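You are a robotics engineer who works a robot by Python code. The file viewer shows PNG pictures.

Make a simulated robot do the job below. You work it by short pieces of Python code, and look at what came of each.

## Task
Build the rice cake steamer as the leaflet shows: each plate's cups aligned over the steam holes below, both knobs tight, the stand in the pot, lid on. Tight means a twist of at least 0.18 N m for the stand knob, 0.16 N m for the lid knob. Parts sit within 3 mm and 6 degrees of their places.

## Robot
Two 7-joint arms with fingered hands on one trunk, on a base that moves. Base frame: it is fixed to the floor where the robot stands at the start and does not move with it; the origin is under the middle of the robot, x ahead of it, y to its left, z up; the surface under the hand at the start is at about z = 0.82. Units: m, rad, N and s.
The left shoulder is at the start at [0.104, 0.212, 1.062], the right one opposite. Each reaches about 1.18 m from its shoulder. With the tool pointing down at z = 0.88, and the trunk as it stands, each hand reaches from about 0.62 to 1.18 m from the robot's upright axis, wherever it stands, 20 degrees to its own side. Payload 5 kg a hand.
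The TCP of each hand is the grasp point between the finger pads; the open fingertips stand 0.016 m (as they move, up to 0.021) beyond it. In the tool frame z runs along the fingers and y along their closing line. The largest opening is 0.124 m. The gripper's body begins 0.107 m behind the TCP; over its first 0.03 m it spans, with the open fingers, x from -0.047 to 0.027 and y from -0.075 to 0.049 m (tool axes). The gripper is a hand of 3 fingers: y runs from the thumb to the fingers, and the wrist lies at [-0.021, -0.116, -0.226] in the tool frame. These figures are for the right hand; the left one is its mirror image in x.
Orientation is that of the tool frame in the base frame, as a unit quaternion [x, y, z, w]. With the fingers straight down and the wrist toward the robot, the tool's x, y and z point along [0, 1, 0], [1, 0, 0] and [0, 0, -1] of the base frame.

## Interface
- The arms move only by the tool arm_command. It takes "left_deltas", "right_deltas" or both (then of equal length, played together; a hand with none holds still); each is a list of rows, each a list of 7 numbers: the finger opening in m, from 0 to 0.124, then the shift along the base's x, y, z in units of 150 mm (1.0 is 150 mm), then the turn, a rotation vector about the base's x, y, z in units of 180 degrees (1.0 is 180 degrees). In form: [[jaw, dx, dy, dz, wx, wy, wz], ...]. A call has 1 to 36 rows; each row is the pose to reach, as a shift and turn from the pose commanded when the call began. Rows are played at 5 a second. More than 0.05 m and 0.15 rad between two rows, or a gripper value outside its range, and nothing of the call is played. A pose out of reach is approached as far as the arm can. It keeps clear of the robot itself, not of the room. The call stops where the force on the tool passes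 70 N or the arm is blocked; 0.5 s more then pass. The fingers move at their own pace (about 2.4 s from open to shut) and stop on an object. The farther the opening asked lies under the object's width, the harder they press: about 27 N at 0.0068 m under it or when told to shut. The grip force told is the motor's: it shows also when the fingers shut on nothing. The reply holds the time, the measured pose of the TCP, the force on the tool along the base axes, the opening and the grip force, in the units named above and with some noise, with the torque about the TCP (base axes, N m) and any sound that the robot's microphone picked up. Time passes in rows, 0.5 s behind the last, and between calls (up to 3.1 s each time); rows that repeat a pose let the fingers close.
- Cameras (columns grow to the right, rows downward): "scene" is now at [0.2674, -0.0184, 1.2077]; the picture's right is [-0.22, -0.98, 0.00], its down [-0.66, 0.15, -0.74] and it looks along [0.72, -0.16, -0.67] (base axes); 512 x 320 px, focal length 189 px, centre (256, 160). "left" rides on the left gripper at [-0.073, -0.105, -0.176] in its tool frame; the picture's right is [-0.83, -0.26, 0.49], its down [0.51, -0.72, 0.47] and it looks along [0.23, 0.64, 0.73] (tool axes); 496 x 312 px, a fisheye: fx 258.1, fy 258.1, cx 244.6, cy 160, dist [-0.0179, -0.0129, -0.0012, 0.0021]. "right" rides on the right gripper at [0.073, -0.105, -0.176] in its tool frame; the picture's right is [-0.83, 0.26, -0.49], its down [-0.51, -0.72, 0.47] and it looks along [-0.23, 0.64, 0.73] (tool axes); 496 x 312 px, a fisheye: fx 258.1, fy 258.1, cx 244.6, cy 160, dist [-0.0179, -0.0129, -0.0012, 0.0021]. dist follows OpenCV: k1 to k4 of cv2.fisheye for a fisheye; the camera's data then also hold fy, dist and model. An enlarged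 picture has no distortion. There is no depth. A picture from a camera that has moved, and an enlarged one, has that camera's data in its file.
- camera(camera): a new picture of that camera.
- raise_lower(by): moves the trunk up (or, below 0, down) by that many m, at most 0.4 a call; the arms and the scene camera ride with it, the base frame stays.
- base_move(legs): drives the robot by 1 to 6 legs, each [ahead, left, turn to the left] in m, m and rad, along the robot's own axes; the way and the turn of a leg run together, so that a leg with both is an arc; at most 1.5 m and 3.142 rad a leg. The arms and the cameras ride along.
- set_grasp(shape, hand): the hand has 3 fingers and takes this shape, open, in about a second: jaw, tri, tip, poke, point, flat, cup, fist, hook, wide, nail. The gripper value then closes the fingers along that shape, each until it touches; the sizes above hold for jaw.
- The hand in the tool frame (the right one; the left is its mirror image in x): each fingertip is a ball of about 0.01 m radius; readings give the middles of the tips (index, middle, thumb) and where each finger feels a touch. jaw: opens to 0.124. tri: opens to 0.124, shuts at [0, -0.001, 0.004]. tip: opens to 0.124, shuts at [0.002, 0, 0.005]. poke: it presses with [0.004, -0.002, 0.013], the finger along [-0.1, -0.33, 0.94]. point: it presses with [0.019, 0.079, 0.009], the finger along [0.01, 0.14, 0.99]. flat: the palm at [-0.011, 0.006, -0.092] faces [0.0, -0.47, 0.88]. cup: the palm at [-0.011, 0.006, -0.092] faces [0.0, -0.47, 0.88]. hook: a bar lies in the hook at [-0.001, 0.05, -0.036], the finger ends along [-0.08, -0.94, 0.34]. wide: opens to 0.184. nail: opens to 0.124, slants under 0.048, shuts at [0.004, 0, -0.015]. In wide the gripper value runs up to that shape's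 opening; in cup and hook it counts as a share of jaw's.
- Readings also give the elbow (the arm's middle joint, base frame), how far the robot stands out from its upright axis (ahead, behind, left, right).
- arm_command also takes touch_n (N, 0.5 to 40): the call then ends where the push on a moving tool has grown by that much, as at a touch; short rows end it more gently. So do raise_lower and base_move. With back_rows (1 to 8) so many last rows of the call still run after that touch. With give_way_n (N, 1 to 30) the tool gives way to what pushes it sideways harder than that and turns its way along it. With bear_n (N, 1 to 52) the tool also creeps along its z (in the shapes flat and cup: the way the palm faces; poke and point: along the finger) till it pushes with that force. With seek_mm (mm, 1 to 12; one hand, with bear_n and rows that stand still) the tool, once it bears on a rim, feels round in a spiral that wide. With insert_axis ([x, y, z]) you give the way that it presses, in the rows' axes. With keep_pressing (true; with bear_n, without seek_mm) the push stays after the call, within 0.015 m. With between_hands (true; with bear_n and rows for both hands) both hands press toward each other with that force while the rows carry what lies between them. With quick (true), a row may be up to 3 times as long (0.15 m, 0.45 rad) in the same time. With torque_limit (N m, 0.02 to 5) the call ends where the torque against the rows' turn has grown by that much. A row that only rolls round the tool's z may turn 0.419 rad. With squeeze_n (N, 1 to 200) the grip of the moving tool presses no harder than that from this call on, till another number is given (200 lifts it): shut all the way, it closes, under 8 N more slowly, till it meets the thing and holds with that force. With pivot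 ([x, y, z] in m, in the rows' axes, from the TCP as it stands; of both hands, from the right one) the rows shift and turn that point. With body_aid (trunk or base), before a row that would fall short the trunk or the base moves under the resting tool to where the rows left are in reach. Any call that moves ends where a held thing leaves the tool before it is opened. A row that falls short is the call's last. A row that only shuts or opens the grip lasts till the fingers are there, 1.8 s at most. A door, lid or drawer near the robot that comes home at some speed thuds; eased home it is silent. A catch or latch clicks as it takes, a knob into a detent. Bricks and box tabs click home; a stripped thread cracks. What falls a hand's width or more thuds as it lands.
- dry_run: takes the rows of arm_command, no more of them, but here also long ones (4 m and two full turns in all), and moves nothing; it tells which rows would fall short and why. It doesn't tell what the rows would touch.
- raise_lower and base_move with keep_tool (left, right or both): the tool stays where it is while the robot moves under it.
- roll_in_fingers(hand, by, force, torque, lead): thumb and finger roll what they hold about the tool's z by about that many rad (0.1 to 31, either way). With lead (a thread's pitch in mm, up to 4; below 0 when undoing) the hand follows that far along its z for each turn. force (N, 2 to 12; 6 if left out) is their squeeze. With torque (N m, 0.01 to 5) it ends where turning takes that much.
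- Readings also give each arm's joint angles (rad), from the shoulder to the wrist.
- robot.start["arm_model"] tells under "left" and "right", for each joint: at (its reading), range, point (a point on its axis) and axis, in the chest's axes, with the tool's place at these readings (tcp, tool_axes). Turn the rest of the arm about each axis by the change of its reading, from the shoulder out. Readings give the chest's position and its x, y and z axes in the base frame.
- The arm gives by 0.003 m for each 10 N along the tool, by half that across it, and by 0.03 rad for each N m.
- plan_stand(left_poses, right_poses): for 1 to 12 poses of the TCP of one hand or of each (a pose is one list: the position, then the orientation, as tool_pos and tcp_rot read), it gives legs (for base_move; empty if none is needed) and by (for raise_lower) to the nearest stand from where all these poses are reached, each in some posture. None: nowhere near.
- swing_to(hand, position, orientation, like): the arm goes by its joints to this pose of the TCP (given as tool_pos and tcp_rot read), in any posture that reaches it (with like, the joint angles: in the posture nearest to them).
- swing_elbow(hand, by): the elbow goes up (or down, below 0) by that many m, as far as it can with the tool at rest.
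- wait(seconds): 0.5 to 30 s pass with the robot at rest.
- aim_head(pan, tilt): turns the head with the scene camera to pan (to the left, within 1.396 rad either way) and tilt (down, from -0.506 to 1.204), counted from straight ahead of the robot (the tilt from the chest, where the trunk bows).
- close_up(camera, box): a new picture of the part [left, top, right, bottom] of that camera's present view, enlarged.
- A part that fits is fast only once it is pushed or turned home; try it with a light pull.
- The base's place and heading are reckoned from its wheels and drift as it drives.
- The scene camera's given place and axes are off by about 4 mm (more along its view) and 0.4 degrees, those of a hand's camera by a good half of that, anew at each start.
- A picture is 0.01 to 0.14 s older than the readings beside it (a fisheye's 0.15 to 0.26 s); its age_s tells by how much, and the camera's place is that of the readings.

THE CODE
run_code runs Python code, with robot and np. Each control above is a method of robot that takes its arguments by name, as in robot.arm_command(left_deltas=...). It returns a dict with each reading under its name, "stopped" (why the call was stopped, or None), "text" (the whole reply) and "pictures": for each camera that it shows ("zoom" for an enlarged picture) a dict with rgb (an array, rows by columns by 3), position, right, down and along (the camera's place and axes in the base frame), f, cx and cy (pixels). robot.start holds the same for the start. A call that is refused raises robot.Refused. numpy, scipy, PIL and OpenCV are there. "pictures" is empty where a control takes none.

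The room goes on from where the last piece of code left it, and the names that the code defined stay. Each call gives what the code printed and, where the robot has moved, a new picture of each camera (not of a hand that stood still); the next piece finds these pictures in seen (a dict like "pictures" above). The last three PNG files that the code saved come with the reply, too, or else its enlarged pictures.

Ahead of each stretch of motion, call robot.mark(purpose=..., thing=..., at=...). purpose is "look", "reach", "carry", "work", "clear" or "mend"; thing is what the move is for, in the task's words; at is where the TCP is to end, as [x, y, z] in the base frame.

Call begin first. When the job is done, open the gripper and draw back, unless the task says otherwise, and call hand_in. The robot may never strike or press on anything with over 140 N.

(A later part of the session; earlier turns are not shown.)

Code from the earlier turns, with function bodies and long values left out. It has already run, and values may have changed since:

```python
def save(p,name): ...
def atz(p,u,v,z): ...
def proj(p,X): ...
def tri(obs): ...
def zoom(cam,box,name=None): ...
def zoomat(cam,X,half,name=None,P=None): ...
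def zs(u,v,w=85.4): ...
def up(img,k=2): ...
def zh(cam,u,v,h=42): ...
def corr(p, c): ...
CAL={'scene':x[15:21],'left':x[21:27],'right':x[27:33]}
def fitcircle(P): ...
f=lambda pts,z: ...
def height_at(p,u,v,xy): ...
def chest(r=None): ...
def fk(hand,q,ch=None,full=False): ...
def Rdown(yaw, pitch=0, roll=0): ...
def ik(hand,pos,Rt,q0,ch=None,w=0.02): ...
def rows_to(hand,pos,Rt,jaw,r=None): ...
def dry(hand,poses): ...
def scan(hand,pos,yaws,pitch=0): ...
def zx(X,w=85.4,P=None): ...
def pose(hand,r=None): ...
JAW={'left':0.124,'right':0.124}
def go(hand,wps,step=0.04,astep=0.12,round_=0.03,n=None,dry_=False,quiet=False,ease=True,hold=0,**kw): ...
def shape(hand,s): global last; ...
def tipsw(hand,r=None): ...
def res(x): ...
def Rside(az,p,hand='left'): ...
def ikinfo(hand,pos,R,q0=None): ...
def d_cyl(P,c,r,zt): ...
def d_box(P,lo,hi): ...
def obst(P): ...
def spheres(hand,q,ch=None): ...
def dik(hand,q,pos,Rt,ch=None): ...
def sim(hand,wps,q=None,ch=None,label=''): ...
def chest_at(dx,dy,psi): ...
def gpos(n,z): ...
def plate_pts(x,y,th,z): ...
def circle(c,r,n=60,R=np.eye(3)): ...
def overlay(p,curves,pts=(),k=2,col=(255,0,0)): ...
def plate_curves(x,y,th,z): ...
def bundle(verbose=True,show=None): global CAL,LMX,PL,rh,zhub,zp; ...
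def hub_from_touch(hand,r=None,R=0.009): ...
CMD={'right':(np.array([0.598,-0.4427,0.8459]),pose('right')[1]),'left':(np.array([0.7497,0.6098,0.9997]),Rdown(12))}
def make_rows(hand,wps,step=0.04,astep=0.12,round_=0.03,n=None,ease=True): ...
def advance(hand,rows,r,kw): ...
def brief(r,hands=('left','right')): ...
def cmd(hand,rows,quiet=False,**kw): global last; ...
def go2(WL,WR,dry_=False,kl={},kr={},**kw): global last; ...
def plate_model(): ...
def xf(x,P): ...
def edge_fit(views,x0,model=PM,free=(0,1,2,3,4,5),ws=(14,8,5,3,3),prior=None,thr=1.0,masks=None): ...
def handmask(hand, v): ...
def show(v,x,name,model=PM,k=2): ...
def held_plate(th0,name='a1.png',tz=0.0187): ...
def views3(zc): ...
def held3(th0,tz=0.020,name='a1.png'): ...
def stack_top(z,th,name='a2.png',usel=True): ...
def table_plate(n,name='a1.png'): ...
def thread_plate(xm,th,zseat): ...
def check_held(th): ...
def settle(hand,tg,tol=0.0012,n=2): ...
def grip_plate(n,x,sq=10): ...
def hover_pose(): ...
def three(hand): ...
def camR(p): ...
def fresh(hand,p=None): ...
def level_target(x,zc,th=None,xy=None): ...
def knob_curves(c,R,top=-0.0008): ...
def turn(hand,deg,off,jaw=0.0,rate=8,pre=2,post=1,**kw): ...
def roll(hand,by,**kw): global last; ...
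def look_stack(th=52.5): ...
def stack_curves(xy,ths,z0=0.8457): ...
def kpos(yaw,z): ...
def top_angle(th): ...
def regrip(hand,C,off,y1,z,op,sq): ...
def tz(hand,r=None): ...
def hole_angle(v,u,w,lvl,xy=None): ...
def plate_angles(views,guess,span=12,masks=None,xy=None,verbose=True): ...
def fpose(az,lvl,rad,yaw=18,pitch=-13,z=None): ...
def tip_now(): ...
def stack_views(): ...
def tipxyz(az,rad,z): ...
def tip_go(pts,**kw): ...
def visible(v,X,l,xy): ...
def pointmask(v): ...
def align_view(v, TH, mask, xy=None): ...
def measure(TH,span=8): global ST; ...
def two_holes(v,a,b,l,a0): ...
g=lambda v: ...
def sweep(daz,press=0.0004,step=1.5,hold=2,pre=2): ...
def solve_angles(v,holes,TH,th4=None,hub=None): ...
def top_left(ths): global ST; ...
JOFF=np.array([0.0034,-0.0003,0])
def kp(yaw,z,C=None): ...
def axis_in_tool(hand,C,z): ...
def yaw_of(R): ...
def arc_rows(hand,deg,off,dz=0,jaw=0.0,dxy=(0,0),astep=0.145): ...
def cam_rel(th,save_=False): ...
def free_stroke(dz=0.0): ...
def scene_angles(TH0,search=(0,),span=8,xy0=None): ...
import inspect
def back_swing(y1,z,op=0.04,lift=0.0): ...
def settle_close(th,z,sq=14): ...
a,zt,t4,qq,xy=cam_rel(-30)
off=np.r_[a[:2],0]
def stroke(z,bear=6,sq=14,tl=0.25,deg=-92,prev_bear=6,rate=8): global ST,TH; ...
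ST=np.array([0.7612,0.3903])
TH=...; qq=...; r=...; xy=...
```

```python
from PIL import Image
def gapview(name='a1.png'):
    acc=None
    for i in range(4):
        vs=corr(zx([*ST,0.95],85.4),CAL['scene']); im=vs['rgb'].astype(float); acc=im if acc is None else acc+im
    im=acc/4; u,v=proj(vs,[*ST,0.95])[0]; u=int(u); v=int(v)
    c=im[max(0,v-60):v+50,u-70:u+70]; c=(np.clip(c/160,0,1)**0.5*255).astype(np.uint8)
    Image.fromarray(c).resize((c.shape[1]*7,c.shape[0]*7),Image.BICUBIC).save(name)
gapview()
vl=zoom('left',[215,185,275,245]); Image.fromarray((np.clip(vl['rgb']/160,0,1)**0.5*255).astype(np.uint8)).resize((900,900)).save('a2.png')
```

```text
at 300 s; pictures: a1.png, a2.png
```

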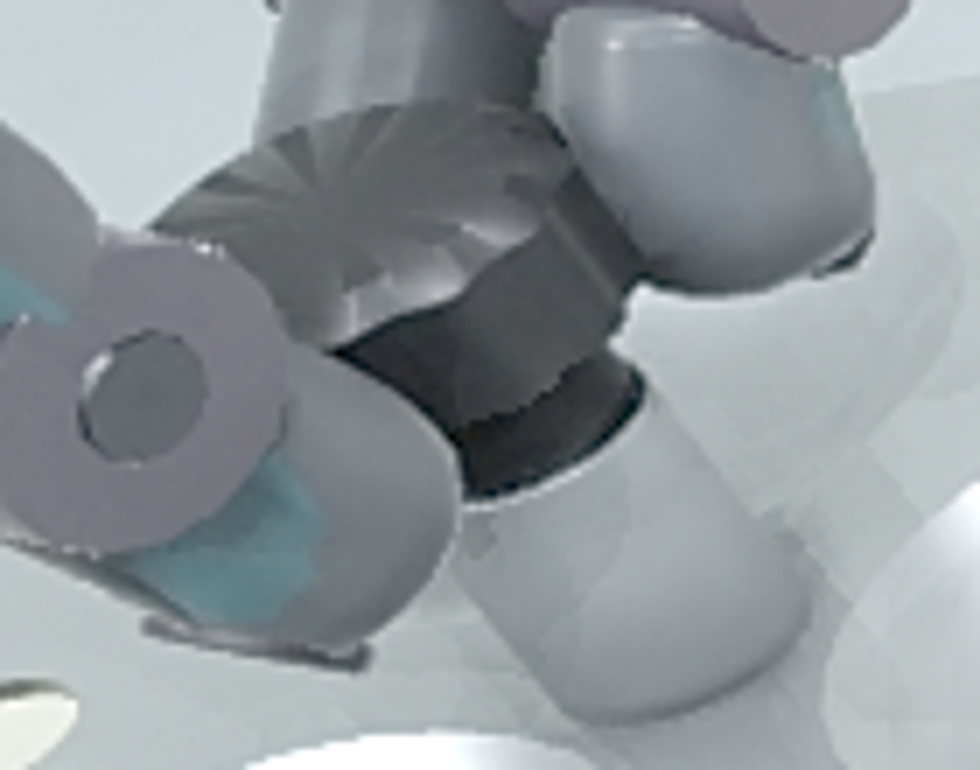

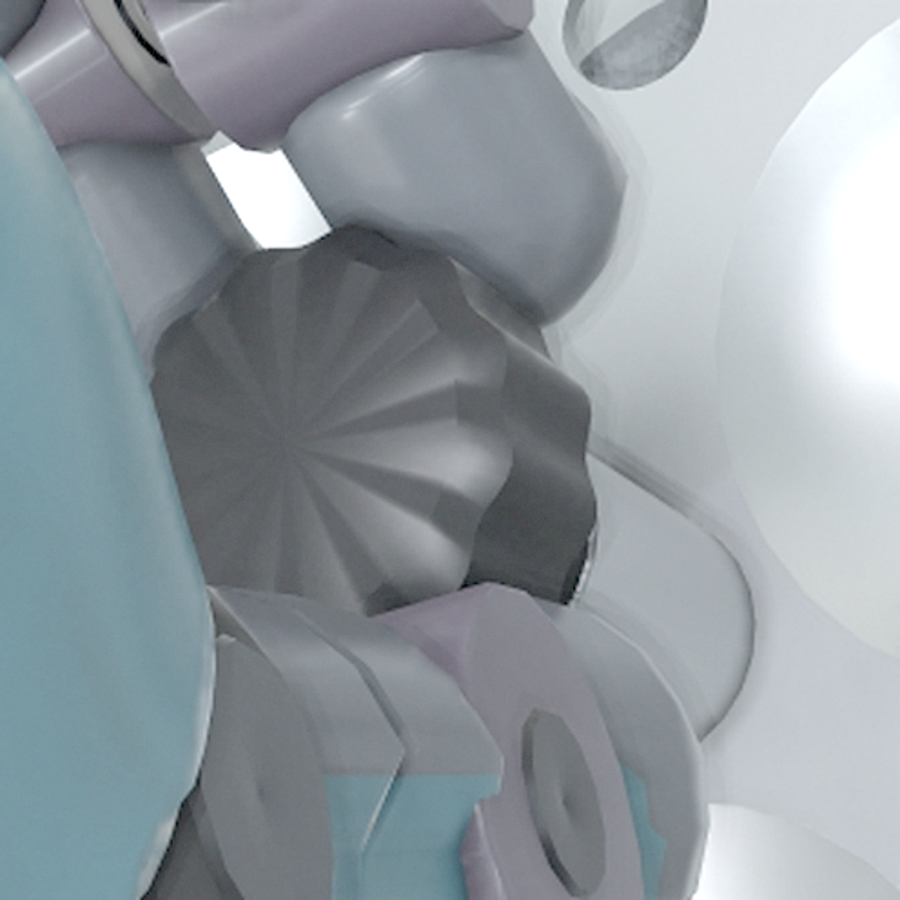

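```python
r=stroke(0.9678,bear=10,sq=20,tl=0.26,rate=6)
if r is not None:
    print(r['stopped']); print([l for l in r['text'].split('\n') if 'torque' in l or 'sound' in l or 'hear' in l])
    TH,xy,qq=scene_angles(TH,search=range(-60,10,10))
```

```text
before close: axis in tool [ 4.1 -0.7 -0. ] true z 0.9658 top -30.7 q 0.84 [0.7605 0.3907]
corr [-0.7 -0.3  2. ] touch [[-0.0044, 0.0117, 0.0037], [0.0101, 0.0121, 0.0054], [0.0002, -0.0147, 0.0015]] w 0.0195 F [-0.9, -0.7, -1.1]
F [-0.5, 0.9, 10.1] T [0.02, -0.05, 0.05] yaw -11.9 touch [[-0.0042, 0.0124, 0.0038], [0.0098, 0.0133, 0.0051], [0.0002, -0.0132, 0.0033]]
None
['left_ft_torque: [0.02, -0.05, 0.05]', 'right_ft_torque: [0.0, -0.01, -0.04]']
scene xy [0.7622 0.3911] 250 322 angles [ 29.  -28.5  31.8 -29.7] steps [62.5 60.2 58.5]
at 312 s; pictures: scene, a2.png, a3.png
```

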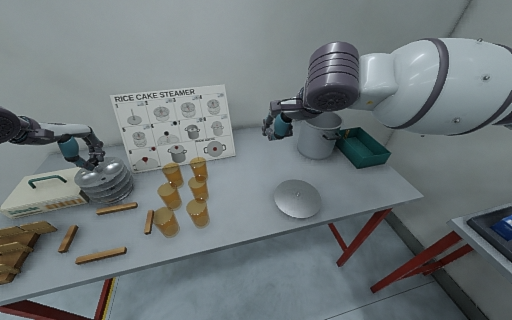

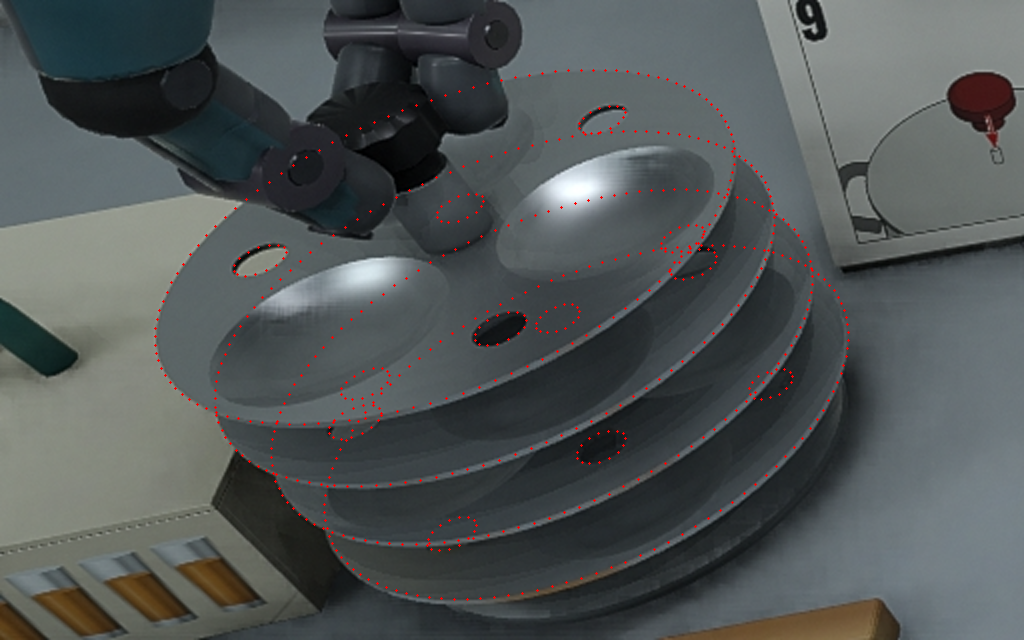

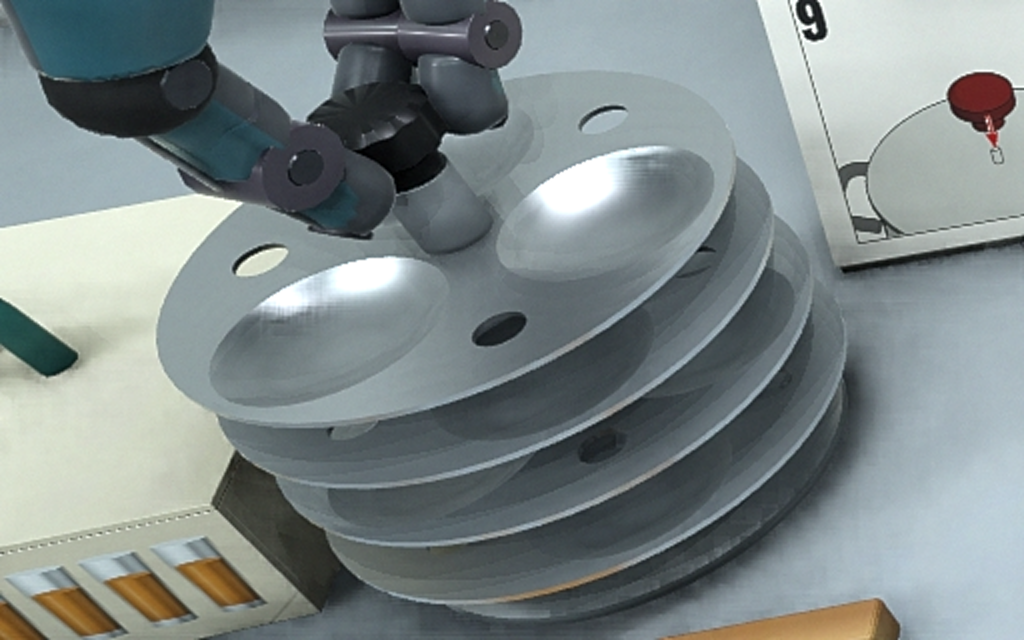

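```python
r=stroke(0.9676,bear=10,sq=20,tl=0.26,rate=6,prev_bear=14)
if r is not None:
    print(r['stopped']); print([l for l in r['text'].split('\n') if 'torque' in l or 'sound' in l or 'hear' in l])
    TH,xy,qq=scene_angles(TH,search=range(-60,10,10))
```

```text
before close: axis in tool [ 2.8  0.8 -0. ] true z 0.9661 top -30.4 q 0.83 [0.762  0.3894]
corr [0.8 1.  1.5] touch [[-0.0041, 0.0107, 0.0043], [0.0102, 0.0123, 0.0052], [-0.0005, -0.0151, 0.0016]] w 0.0216 F [0.3, 0.9, -0.7]
F [-0.5, -1.3, 9.4] T [-0.01, 0.0, 0.03] yaw -11.9 touch [[-0.0042, 0.0103, 0.0039], [0.0103, 0.0124, 0.0038], [0.0008, -0.0146, 0.0029]]
None
['left_ft_torque: [-0.01, 0.0, 0.03]', 'right_ft_torque: [0.0, -0.01, 0.0]']
scene xy [0.763  0.3914] 250 322 angles [ 28.6 -28.4  31.4 -30.1] steps [63.  59.8 58.5]
at 323 s; pictures: scene, a2.png, a3.png
```

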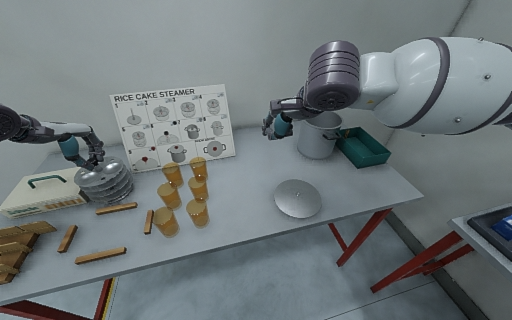

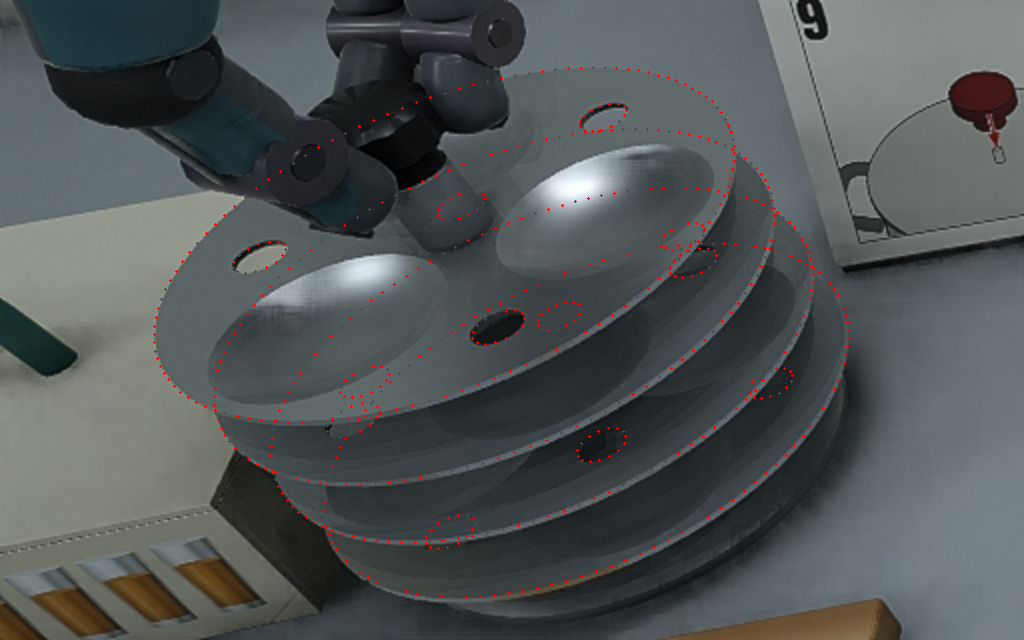

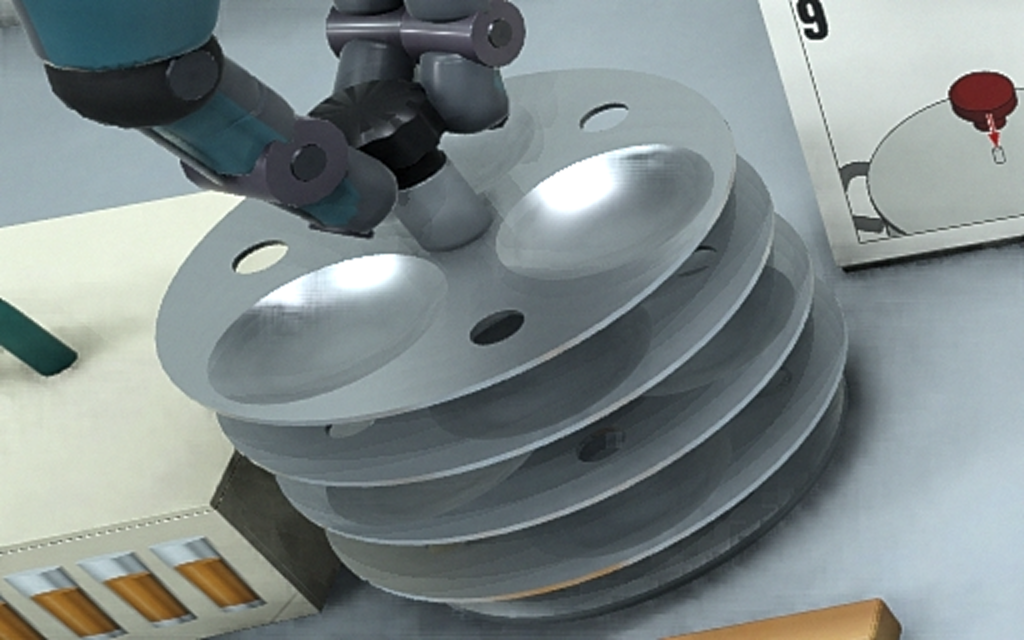

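```python
ST=np.array([0.7622,0.3906])
for i in range(2):
    th0=TH[3]
    r=stroke(0.9674,bear=10,sq=20,tl=0.26,rate=6,prev_bear=18)
    if r is None: break
    TH,xy,qq=scene_angles(TH,search=range(-60,10,10))
    if r['stopped'] or abs(TH[3]-th0)>3 or abs(r['left_ft_torque'][2])>0.08: break
print(r and r['stopped'])
gapview()
```

```text
before close: axis in tool [3.2 1.7 0. ] true z 0.9667 top -31.0 q 0.83 [0.7618 0.3926]
corr [0.6 2.  0.7] touch [[-0.0033, 0.0108, 0.0046], [0.0095, 0.0122, 0.0041], [-0.0006, -0.0159, 0.0018]] w 0.0224 F [-0.1, -1.0, 0.9]
F [-2.4, 0.0, 10.5] T [0.0, -0.02, 0.01] yaw -11.9 touch [[-0.005, 0.0102, 0.004], [0.0104, 0.0133, 0.0043], [0.0009, -0.0153, 0.0026]]
scene xy [0.7636 0.3921] 259 321 angles [ 28.  -29.3  31.  -30.8] steps [62.8 60.2 58.2]
before close: axis in tool [ 2.3  3.  -0. ] true z 0.9687 top -31.6 q 0.81 [0.7629 0.3933]
corr [ 1.7  3.1 -1.3] touch [[-0.0038, 0.0113, 0.004], [0.0096, 0.0119, 0.0051], [0.0, -0.014, 0.0029]] w 0.0207 F [-0.5, -1.1, -0.2]
F [0.6, -1.3, 10.6] T [0.01, -0.03, 0.02] yaw -11.8 touch [[-0.0047, 0.011, 0.0048], [0.0101, 0.0118, 0.0043], [0.0003, -0.0149, 0.0023]]
scene xy [0.7644 0.3928] 254 317 angles [ 27.6 -29.7  30.6 -31.2] steps [62.8 60.2 58.2]
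None
at 348 s; pictures: scene, a2.png, a3.png, a1.png
```

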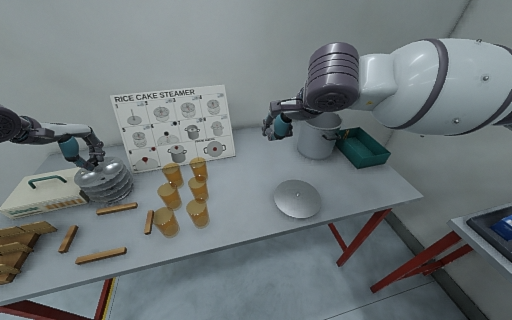

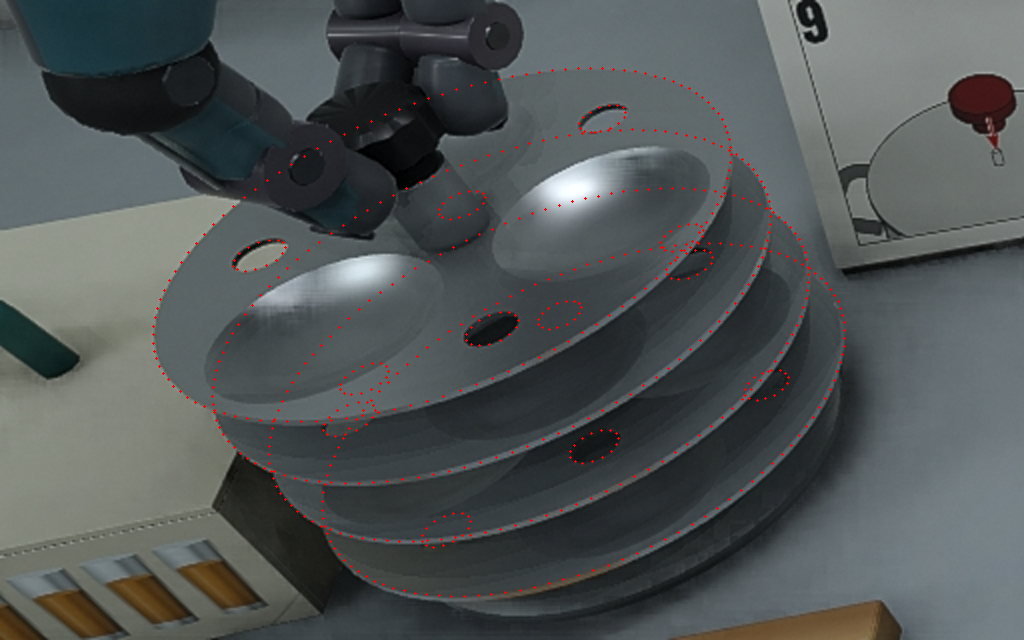

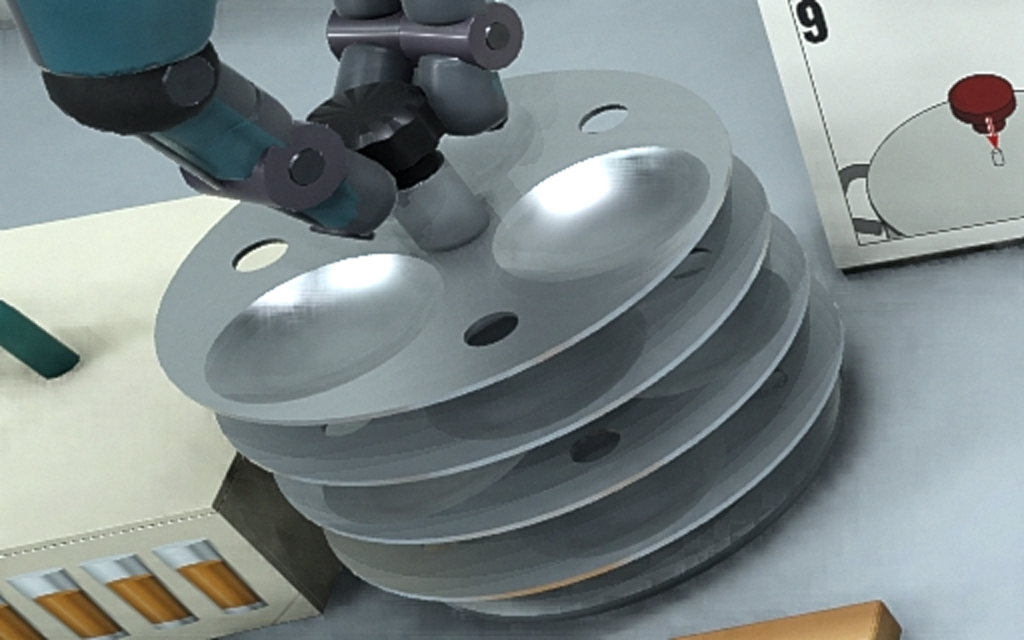

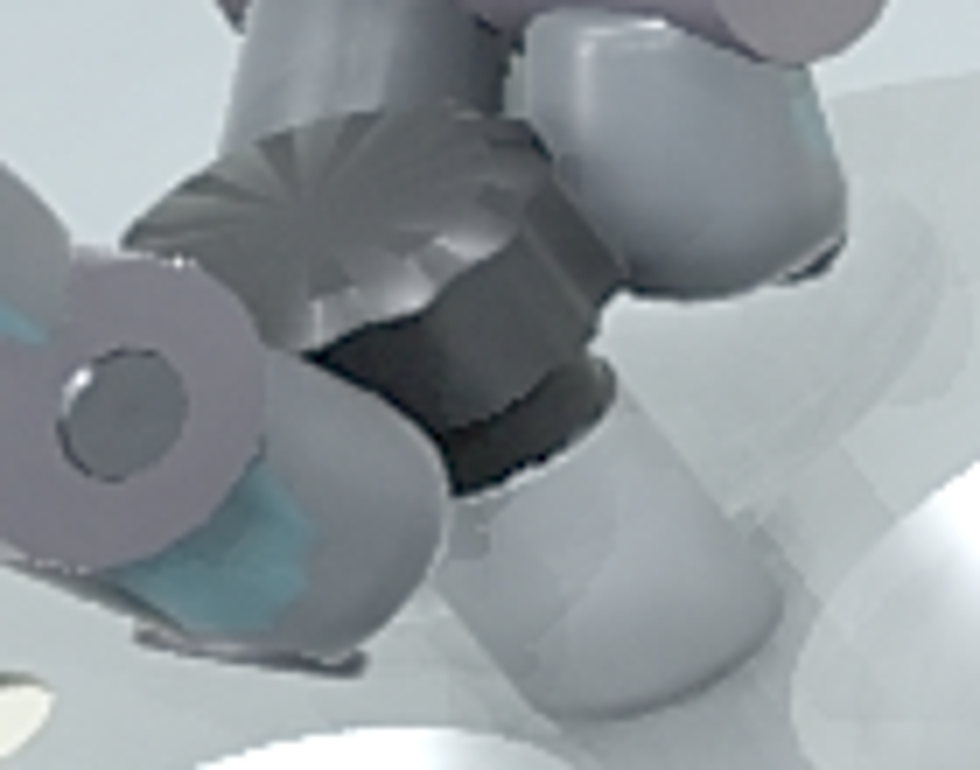

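```python
for i in range(2):
    ST=xy+[-0.0012,0.0]
    th0=TH[3]
    r=stroke(0.9670,bear=10,sq=20,tl=0.26,rate=6,prev_bear=16)
    if r is None: break
    TH,xy,qq=scene_angles(TH,search=range(-60,10,10))
    if r['stopped'] or abs(TH[3]-th0)>3 or abs(r['left_ft_torque'][2])>0.08: break
print(r and r['stopped'])
gapview()
```

```text
before close: axis in tool [ 2.5 -0.3 -0. ] true z 0.9648 top -32.0 q 0.8 [0.7644 0.394 ]
corr [ 0.9 -0.1  2.2] touch [[-0.0044, 0.0134, 0.0044], [0.0102, 0.0119, 0.0039], [-0.0002, -0.0134, 0.0017]] w 0.0216 F [0.0, -0.6, -2.0]
F [-0.2, -0.5, 9.4] T [-0.02, -0.06, 0.03] yaw -12.3 touch [[-0.0046, 0.0127, 0.0052], [0.0109, 0.0118, 0.0034], [0.0001, -0.0127, 0.0034]]
scene xy [0.7656 0.3943] 248 323 angles [ 28.5 -28.5  31.3 -30.2] steps [63.  59.8 58.5]
before close: axis in tool [ 3.6  0.8 -0. ] true z 0.9655 top -31.1 q 0.8 [0.7653 0.3945]
corr [0.  1.1 1.5] touch [[-0.0041, 0.011, 0.0052], [0.0096, 0.0127, 0.0043], [0.0007, -0.0149, 0.0023]] w 0.0205 F [0.1, 0.4, 0.6]
F [0.2, -0.7, 10.1] T [0.0, -0.07, -0.02] yaw -12.1 touch [[-0.0037, 0.0114, 0.0052], [0.0114, 0.0112, 0.0033], [-0.0004, -0.0139, 0.0019]]
scene xy [0.7661 0.3949] 255 323 angles [ 28.3 -29.2  30.8 -30.7] steps [62.5 60.  58.5]
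None
at 374 s; pictures: scene, a2.png, a3.png, a1.png
```

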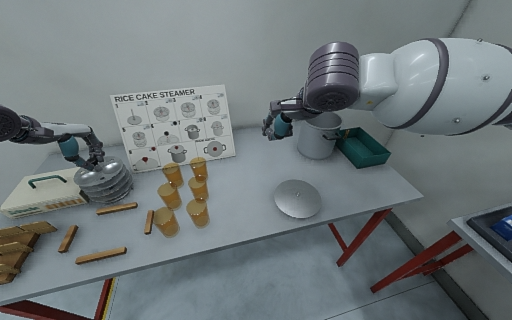

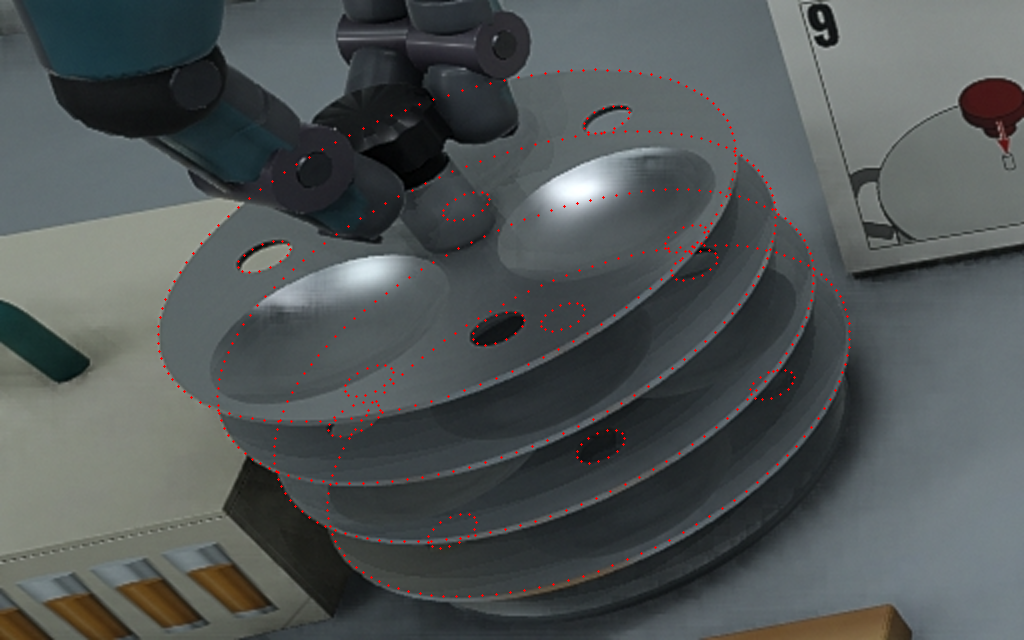

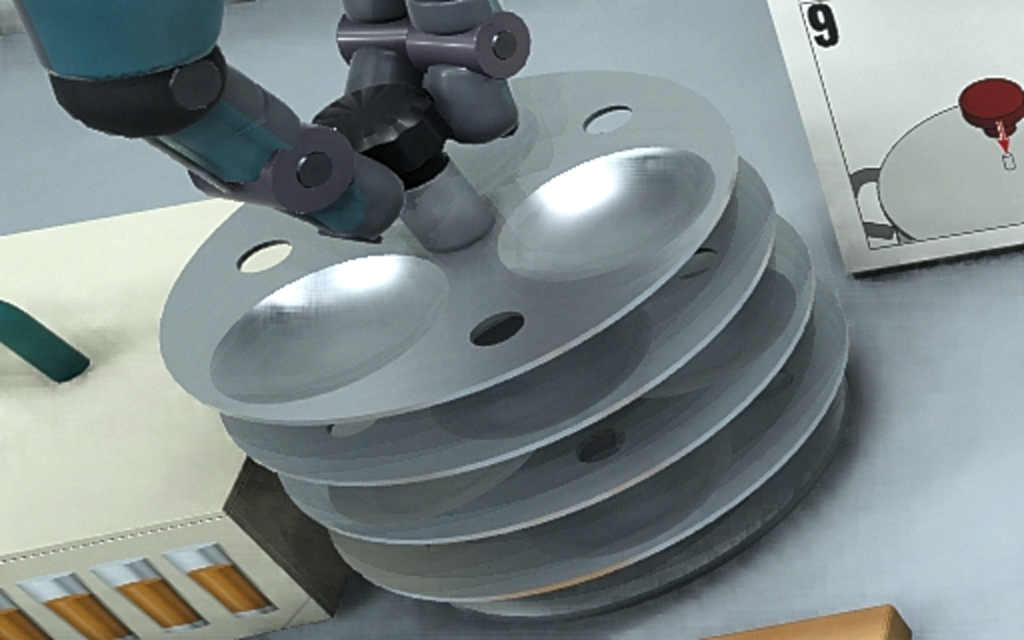

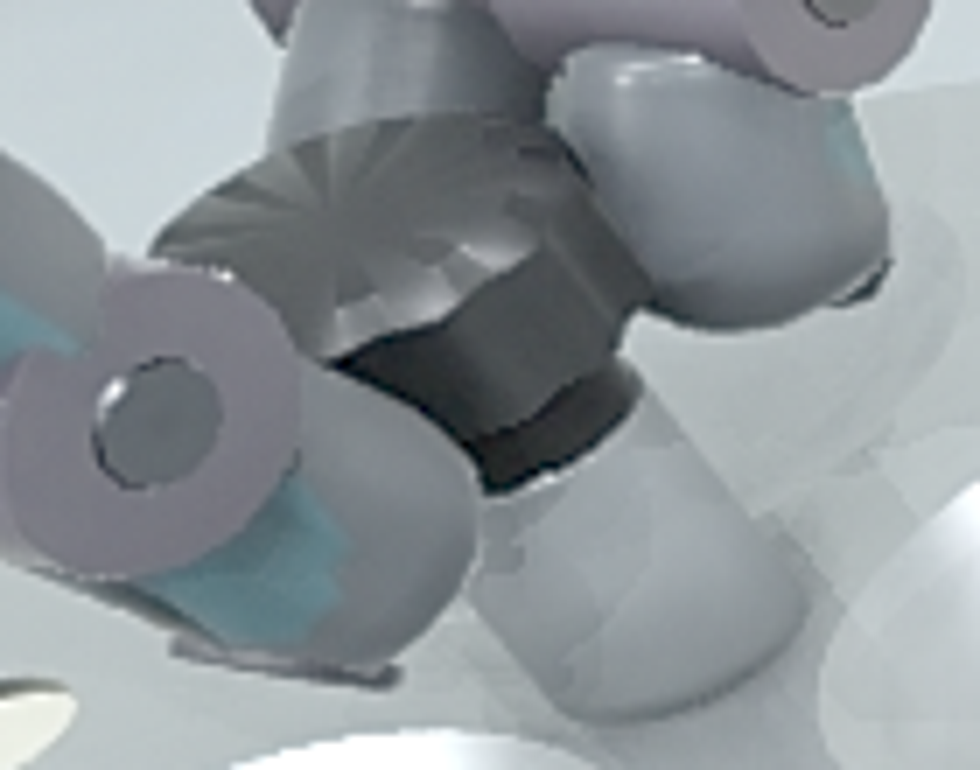

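```python
pl,Rl=fresh('left'); vl=corr(zoom('left',[205,165,345,305]),CAL['left'])
x,n,N=edge_fit([vl],np.r_[(pl+Rl@JOFF)[:2],0.9232,0,0,np.radians(TH[3])],free=(0,1,2,5),masks=[handmask('left',vl)]); print(x,n,N)
vk=corr(zoom('left',[215,185,275,245]),CAL['left'])
dz=x[2]-0.9242
vk2=dict(vk); vk2['rgb']=(np.clip(vk['rgb']/160,0,1)**0.5*255).astype(np.uint8)
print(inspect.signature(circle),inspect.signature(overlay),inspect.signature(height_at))
cur=[circle([*x[:2],0.9242+dz],0.009),circle([*x[:2],0.948+dz],0.009),circle([*x[:2],0.9682+dz],0.0135),circle([*x[:2],0.957+dz],0.015)]
save(overlay(vk2,cur,[[*x[:2],0.9682+dz],[*x[:2],0.970+dz]]),'a1.png')
vs=corr(zx([*xy,0.95],42.7),CAL['scene']); vs2=dict(vs); vs2['rgb']=(np.clip(vs['rgb']/160,0,1)**0.5*255).astype(np.uint8)
cur=[circle([*xy,0.9242],0.009),circle([*xy,0.948],0.009),circle([*xy,0.9682],0.0135),circle([*xy,0.957],0.015)]
save(overlay(vs2,cur,[[*xy,0.9682],[*xy,0.970]]),'a2.png')
```

```text
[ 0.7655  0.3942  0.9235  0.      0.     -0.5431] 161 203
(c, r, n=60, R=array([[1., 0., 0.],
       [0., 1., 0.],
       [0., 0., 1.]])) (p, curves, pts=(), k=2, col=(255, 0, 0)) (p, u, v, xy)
at 374 s; pictures: a1.png, a2.png
```

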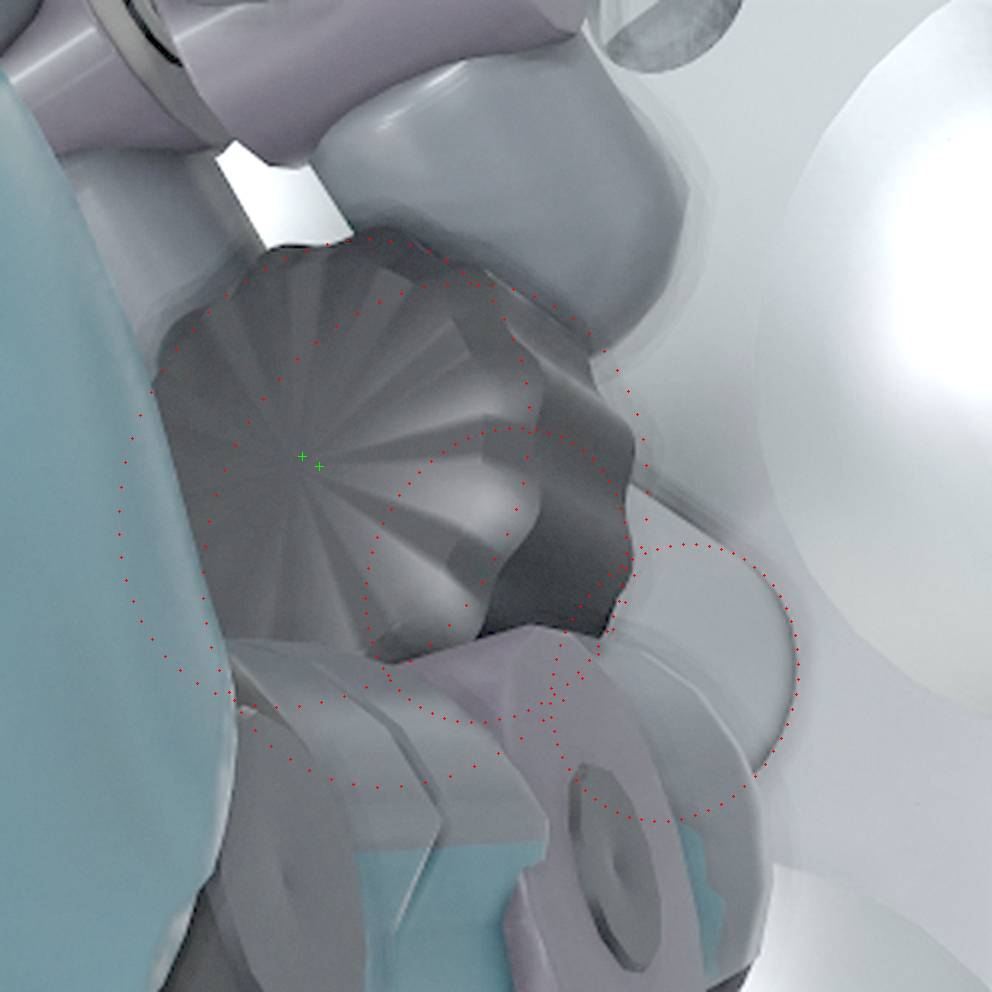

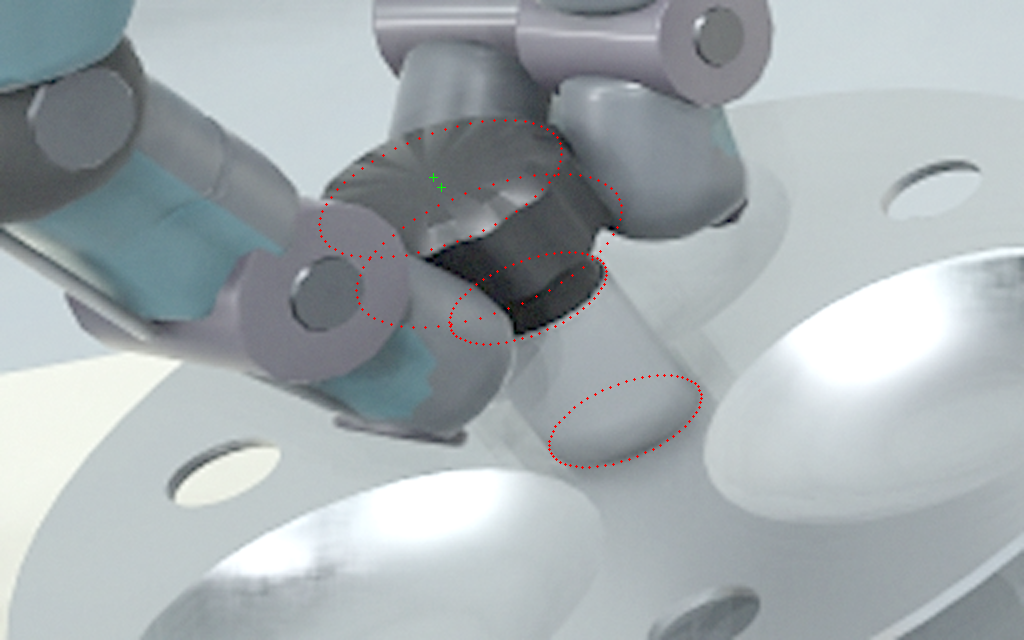

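```python
for i in range(3):
    ST=xy+[-0.0008,0.0]
    th0=TH[3]
    r=stroke(0.9668,bear=10,sq=20,tl=0.26,rate=6,prev_bear=21)
    if r is None: break
    TH,xy,qq=scene_angles(TH,search=range(-60,10,10))
    if r['stopped'] or abs(TH[3]-th0)>3 or abs(r['left_ft_torque'][2])>0.08: break
print(r and r['stopped'])
gapview()
```

```text
before close: axis in tool [ 3.5 -0.2 -0. ] true z 0.9691 top -31.4 q 0.82 [0.7648 0.3964]
corr [-0.1  0.1 -2.3] touch [[-0.0044, 0.0113, 0.0052], [0.0101, 0.011, 0.0043], [-0.0002, -0.0157, 0.0018]] w 0.02 F [0.3, -0.2, -0.1]
F [2.9, 0.4, 10.4] T [-0.01, -0.03, 0.05] yaw -11.6 touch [[-0.0057, 0.0117, 0.0046], [0.0103, 0.0105, 0.0047], [-0.0002, -0.0143, 0.0028]]
scene xy [0.7661 0.3953] 260 323 angles [ 27.8 -29.7  30.3 -31.7] steps [62.5 60.  58. ]
before close: axis in tool [ 3.7 -0.2 -0. ] true z 0.9662 top -32.0 q 0.82 [0.7658 0.396 ]
corr [0. 0. 0.] touch [[-0.0045, 0.0096, 0.0053], [0.0103, 0.0122, 0.0052], [0.0011, -0.0162, 0.0012]] w 0.0198 F [1.7, 0.7, -0.3]
F [2.5, 1.1, 9.6] T [0.04, 0.03, 0.17] yaw -11.9 touch [[-0.0058, 0.0093, 0.0055], [0.0111, 0.0109, 0.0036], [0.0003, -0.0147, 0.0029]]
scene xy [0.7658 0.3951] 254 323 angles [ 27.4 -29.6  28.4 -34.9] steps [63.  58.  56.8]
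None
at 397 s; pictures: scene, a2.png, a3.png, a1.png
```

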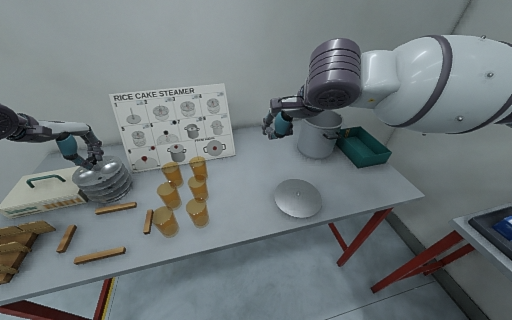

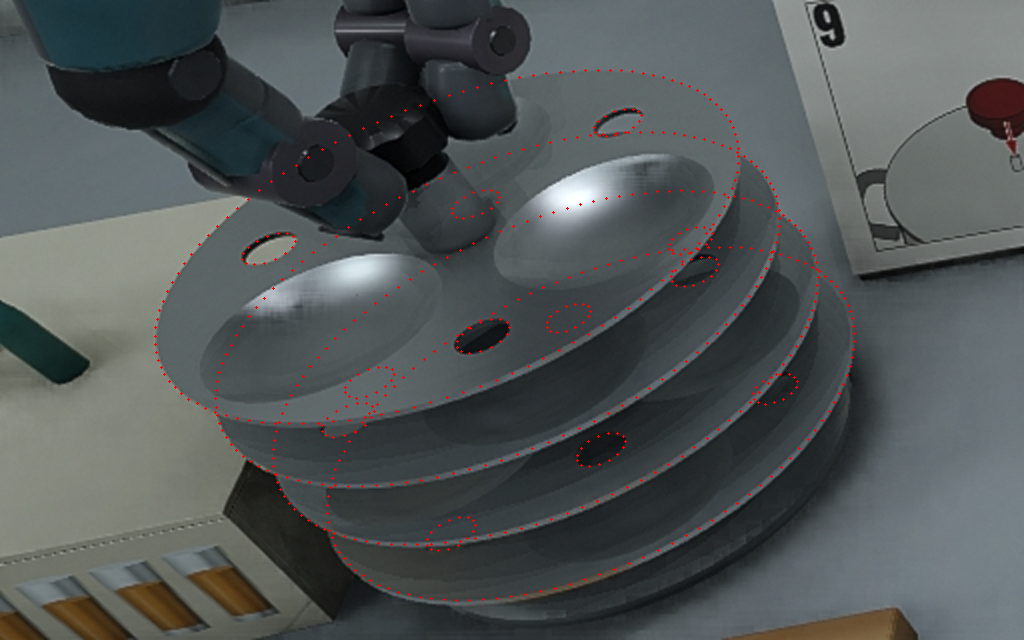

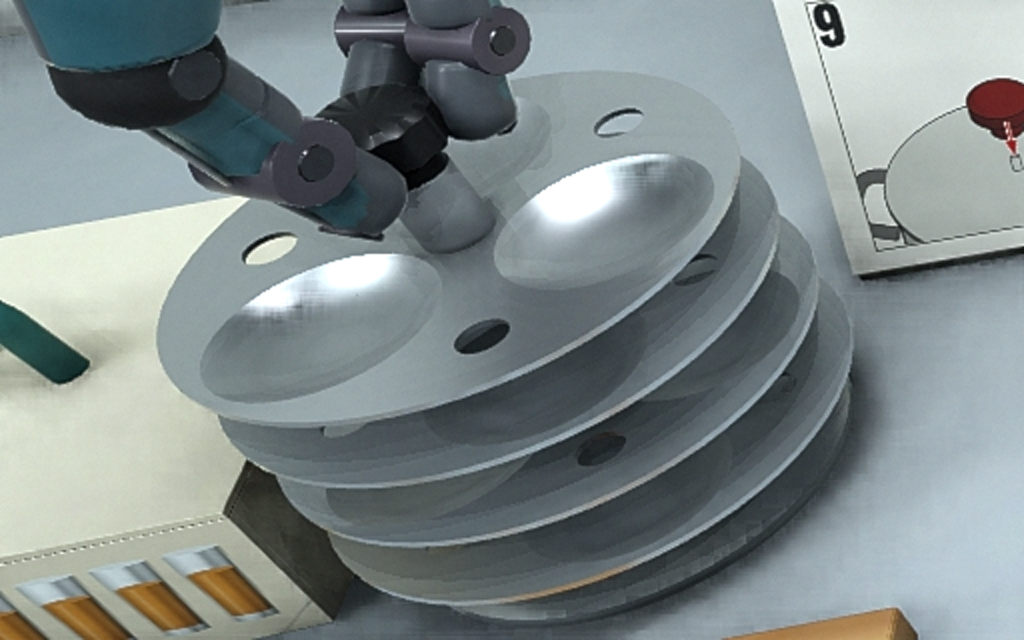

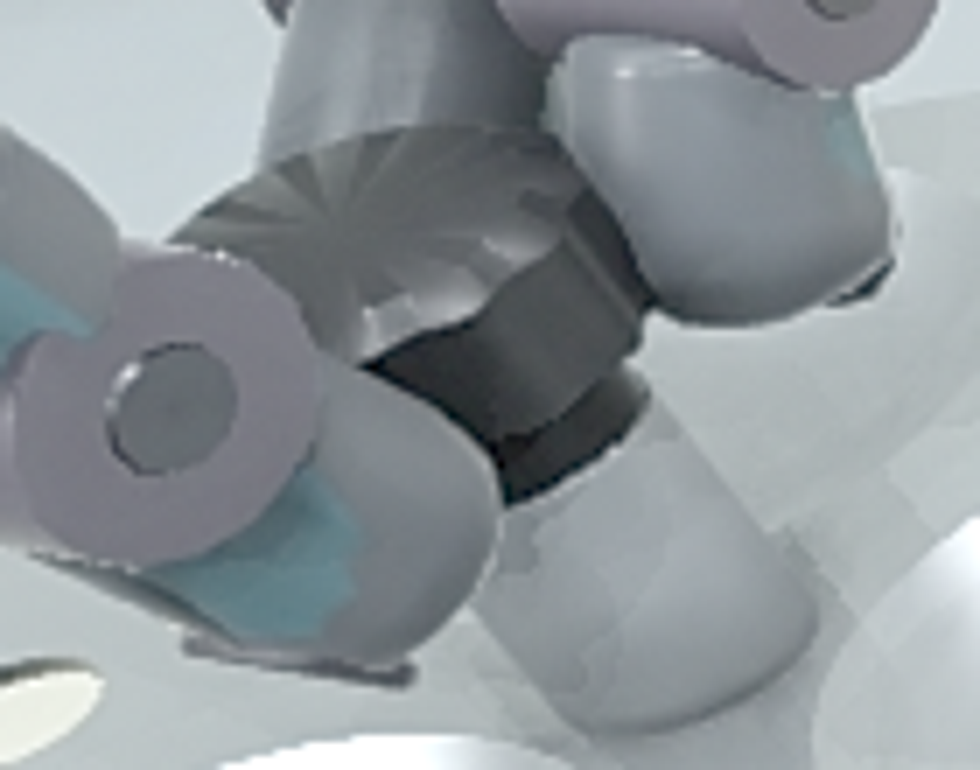

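```python
a,zt,t4,qq,xy_=cam_rel(TH[3]); print(a,zt,t4)
r=turn('left',-8,np.r_[a[:2],0],rate=2,pre=1,post=4,bear_n=12,torque_limit=0.12)
print([l for l in r['text'].split('\n') if 'mean' in l or 'torque' in l])
TH,xy,qq=scene_angles(TH,search=range(-20,10,10))
```

```text
[ 0.0038 -0.0002  0.    ] 0.964800840808563 -36.11731864312294
t 399.6 stopped: None
left [0.765  0.3906 0.9644] err [0. 0. 0.] yaw/tilts [-20.   -0.2   0.1] F [0.3, -3.3, 11.9] T [0.05, 0.01, 0.18] w 0.017 g 20.4
   tips [[-0.0093, 0.0137, 0.0051], [0.0161, 0.0172, 0.0055], [-0.0012, -0.0228, 0.0034]] q [1.986, 1.23, -1.508, 1.782, -1.758, 0.923, -2.89] elbow [0.2719, 0.6493, 1.1952]
  > left_mean force: [1.4, -2.47, 11.36]
  > left_touch: [[-0.0054, 0.0075, 0.0057], [0.0132, 0.0099, 0.005], [0.0004, -0.0157, 0.0036]]
  > right_mean force: [0.15, 0.01, 0.08]
  > left joints allow a turn about the tool's z of: [0.0, -5.934]
['left_mean force: [1.4, -2.47, 11.36]', 'left_ft_torque: [0.05, 0.01, 0.18]', 'right_mean force: [0.15, 0.01, 0.08]', 'right_ft_torque: [0.03, -0.02, 0.01]']
scene xy [0.7657 0.3953] 251 319 angles [ 27.5 -30.   28.2 -35.3] steps [62.5 58.2 56.5]
at 400 s; pictures: scene, left, a2.png, a3.png
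```

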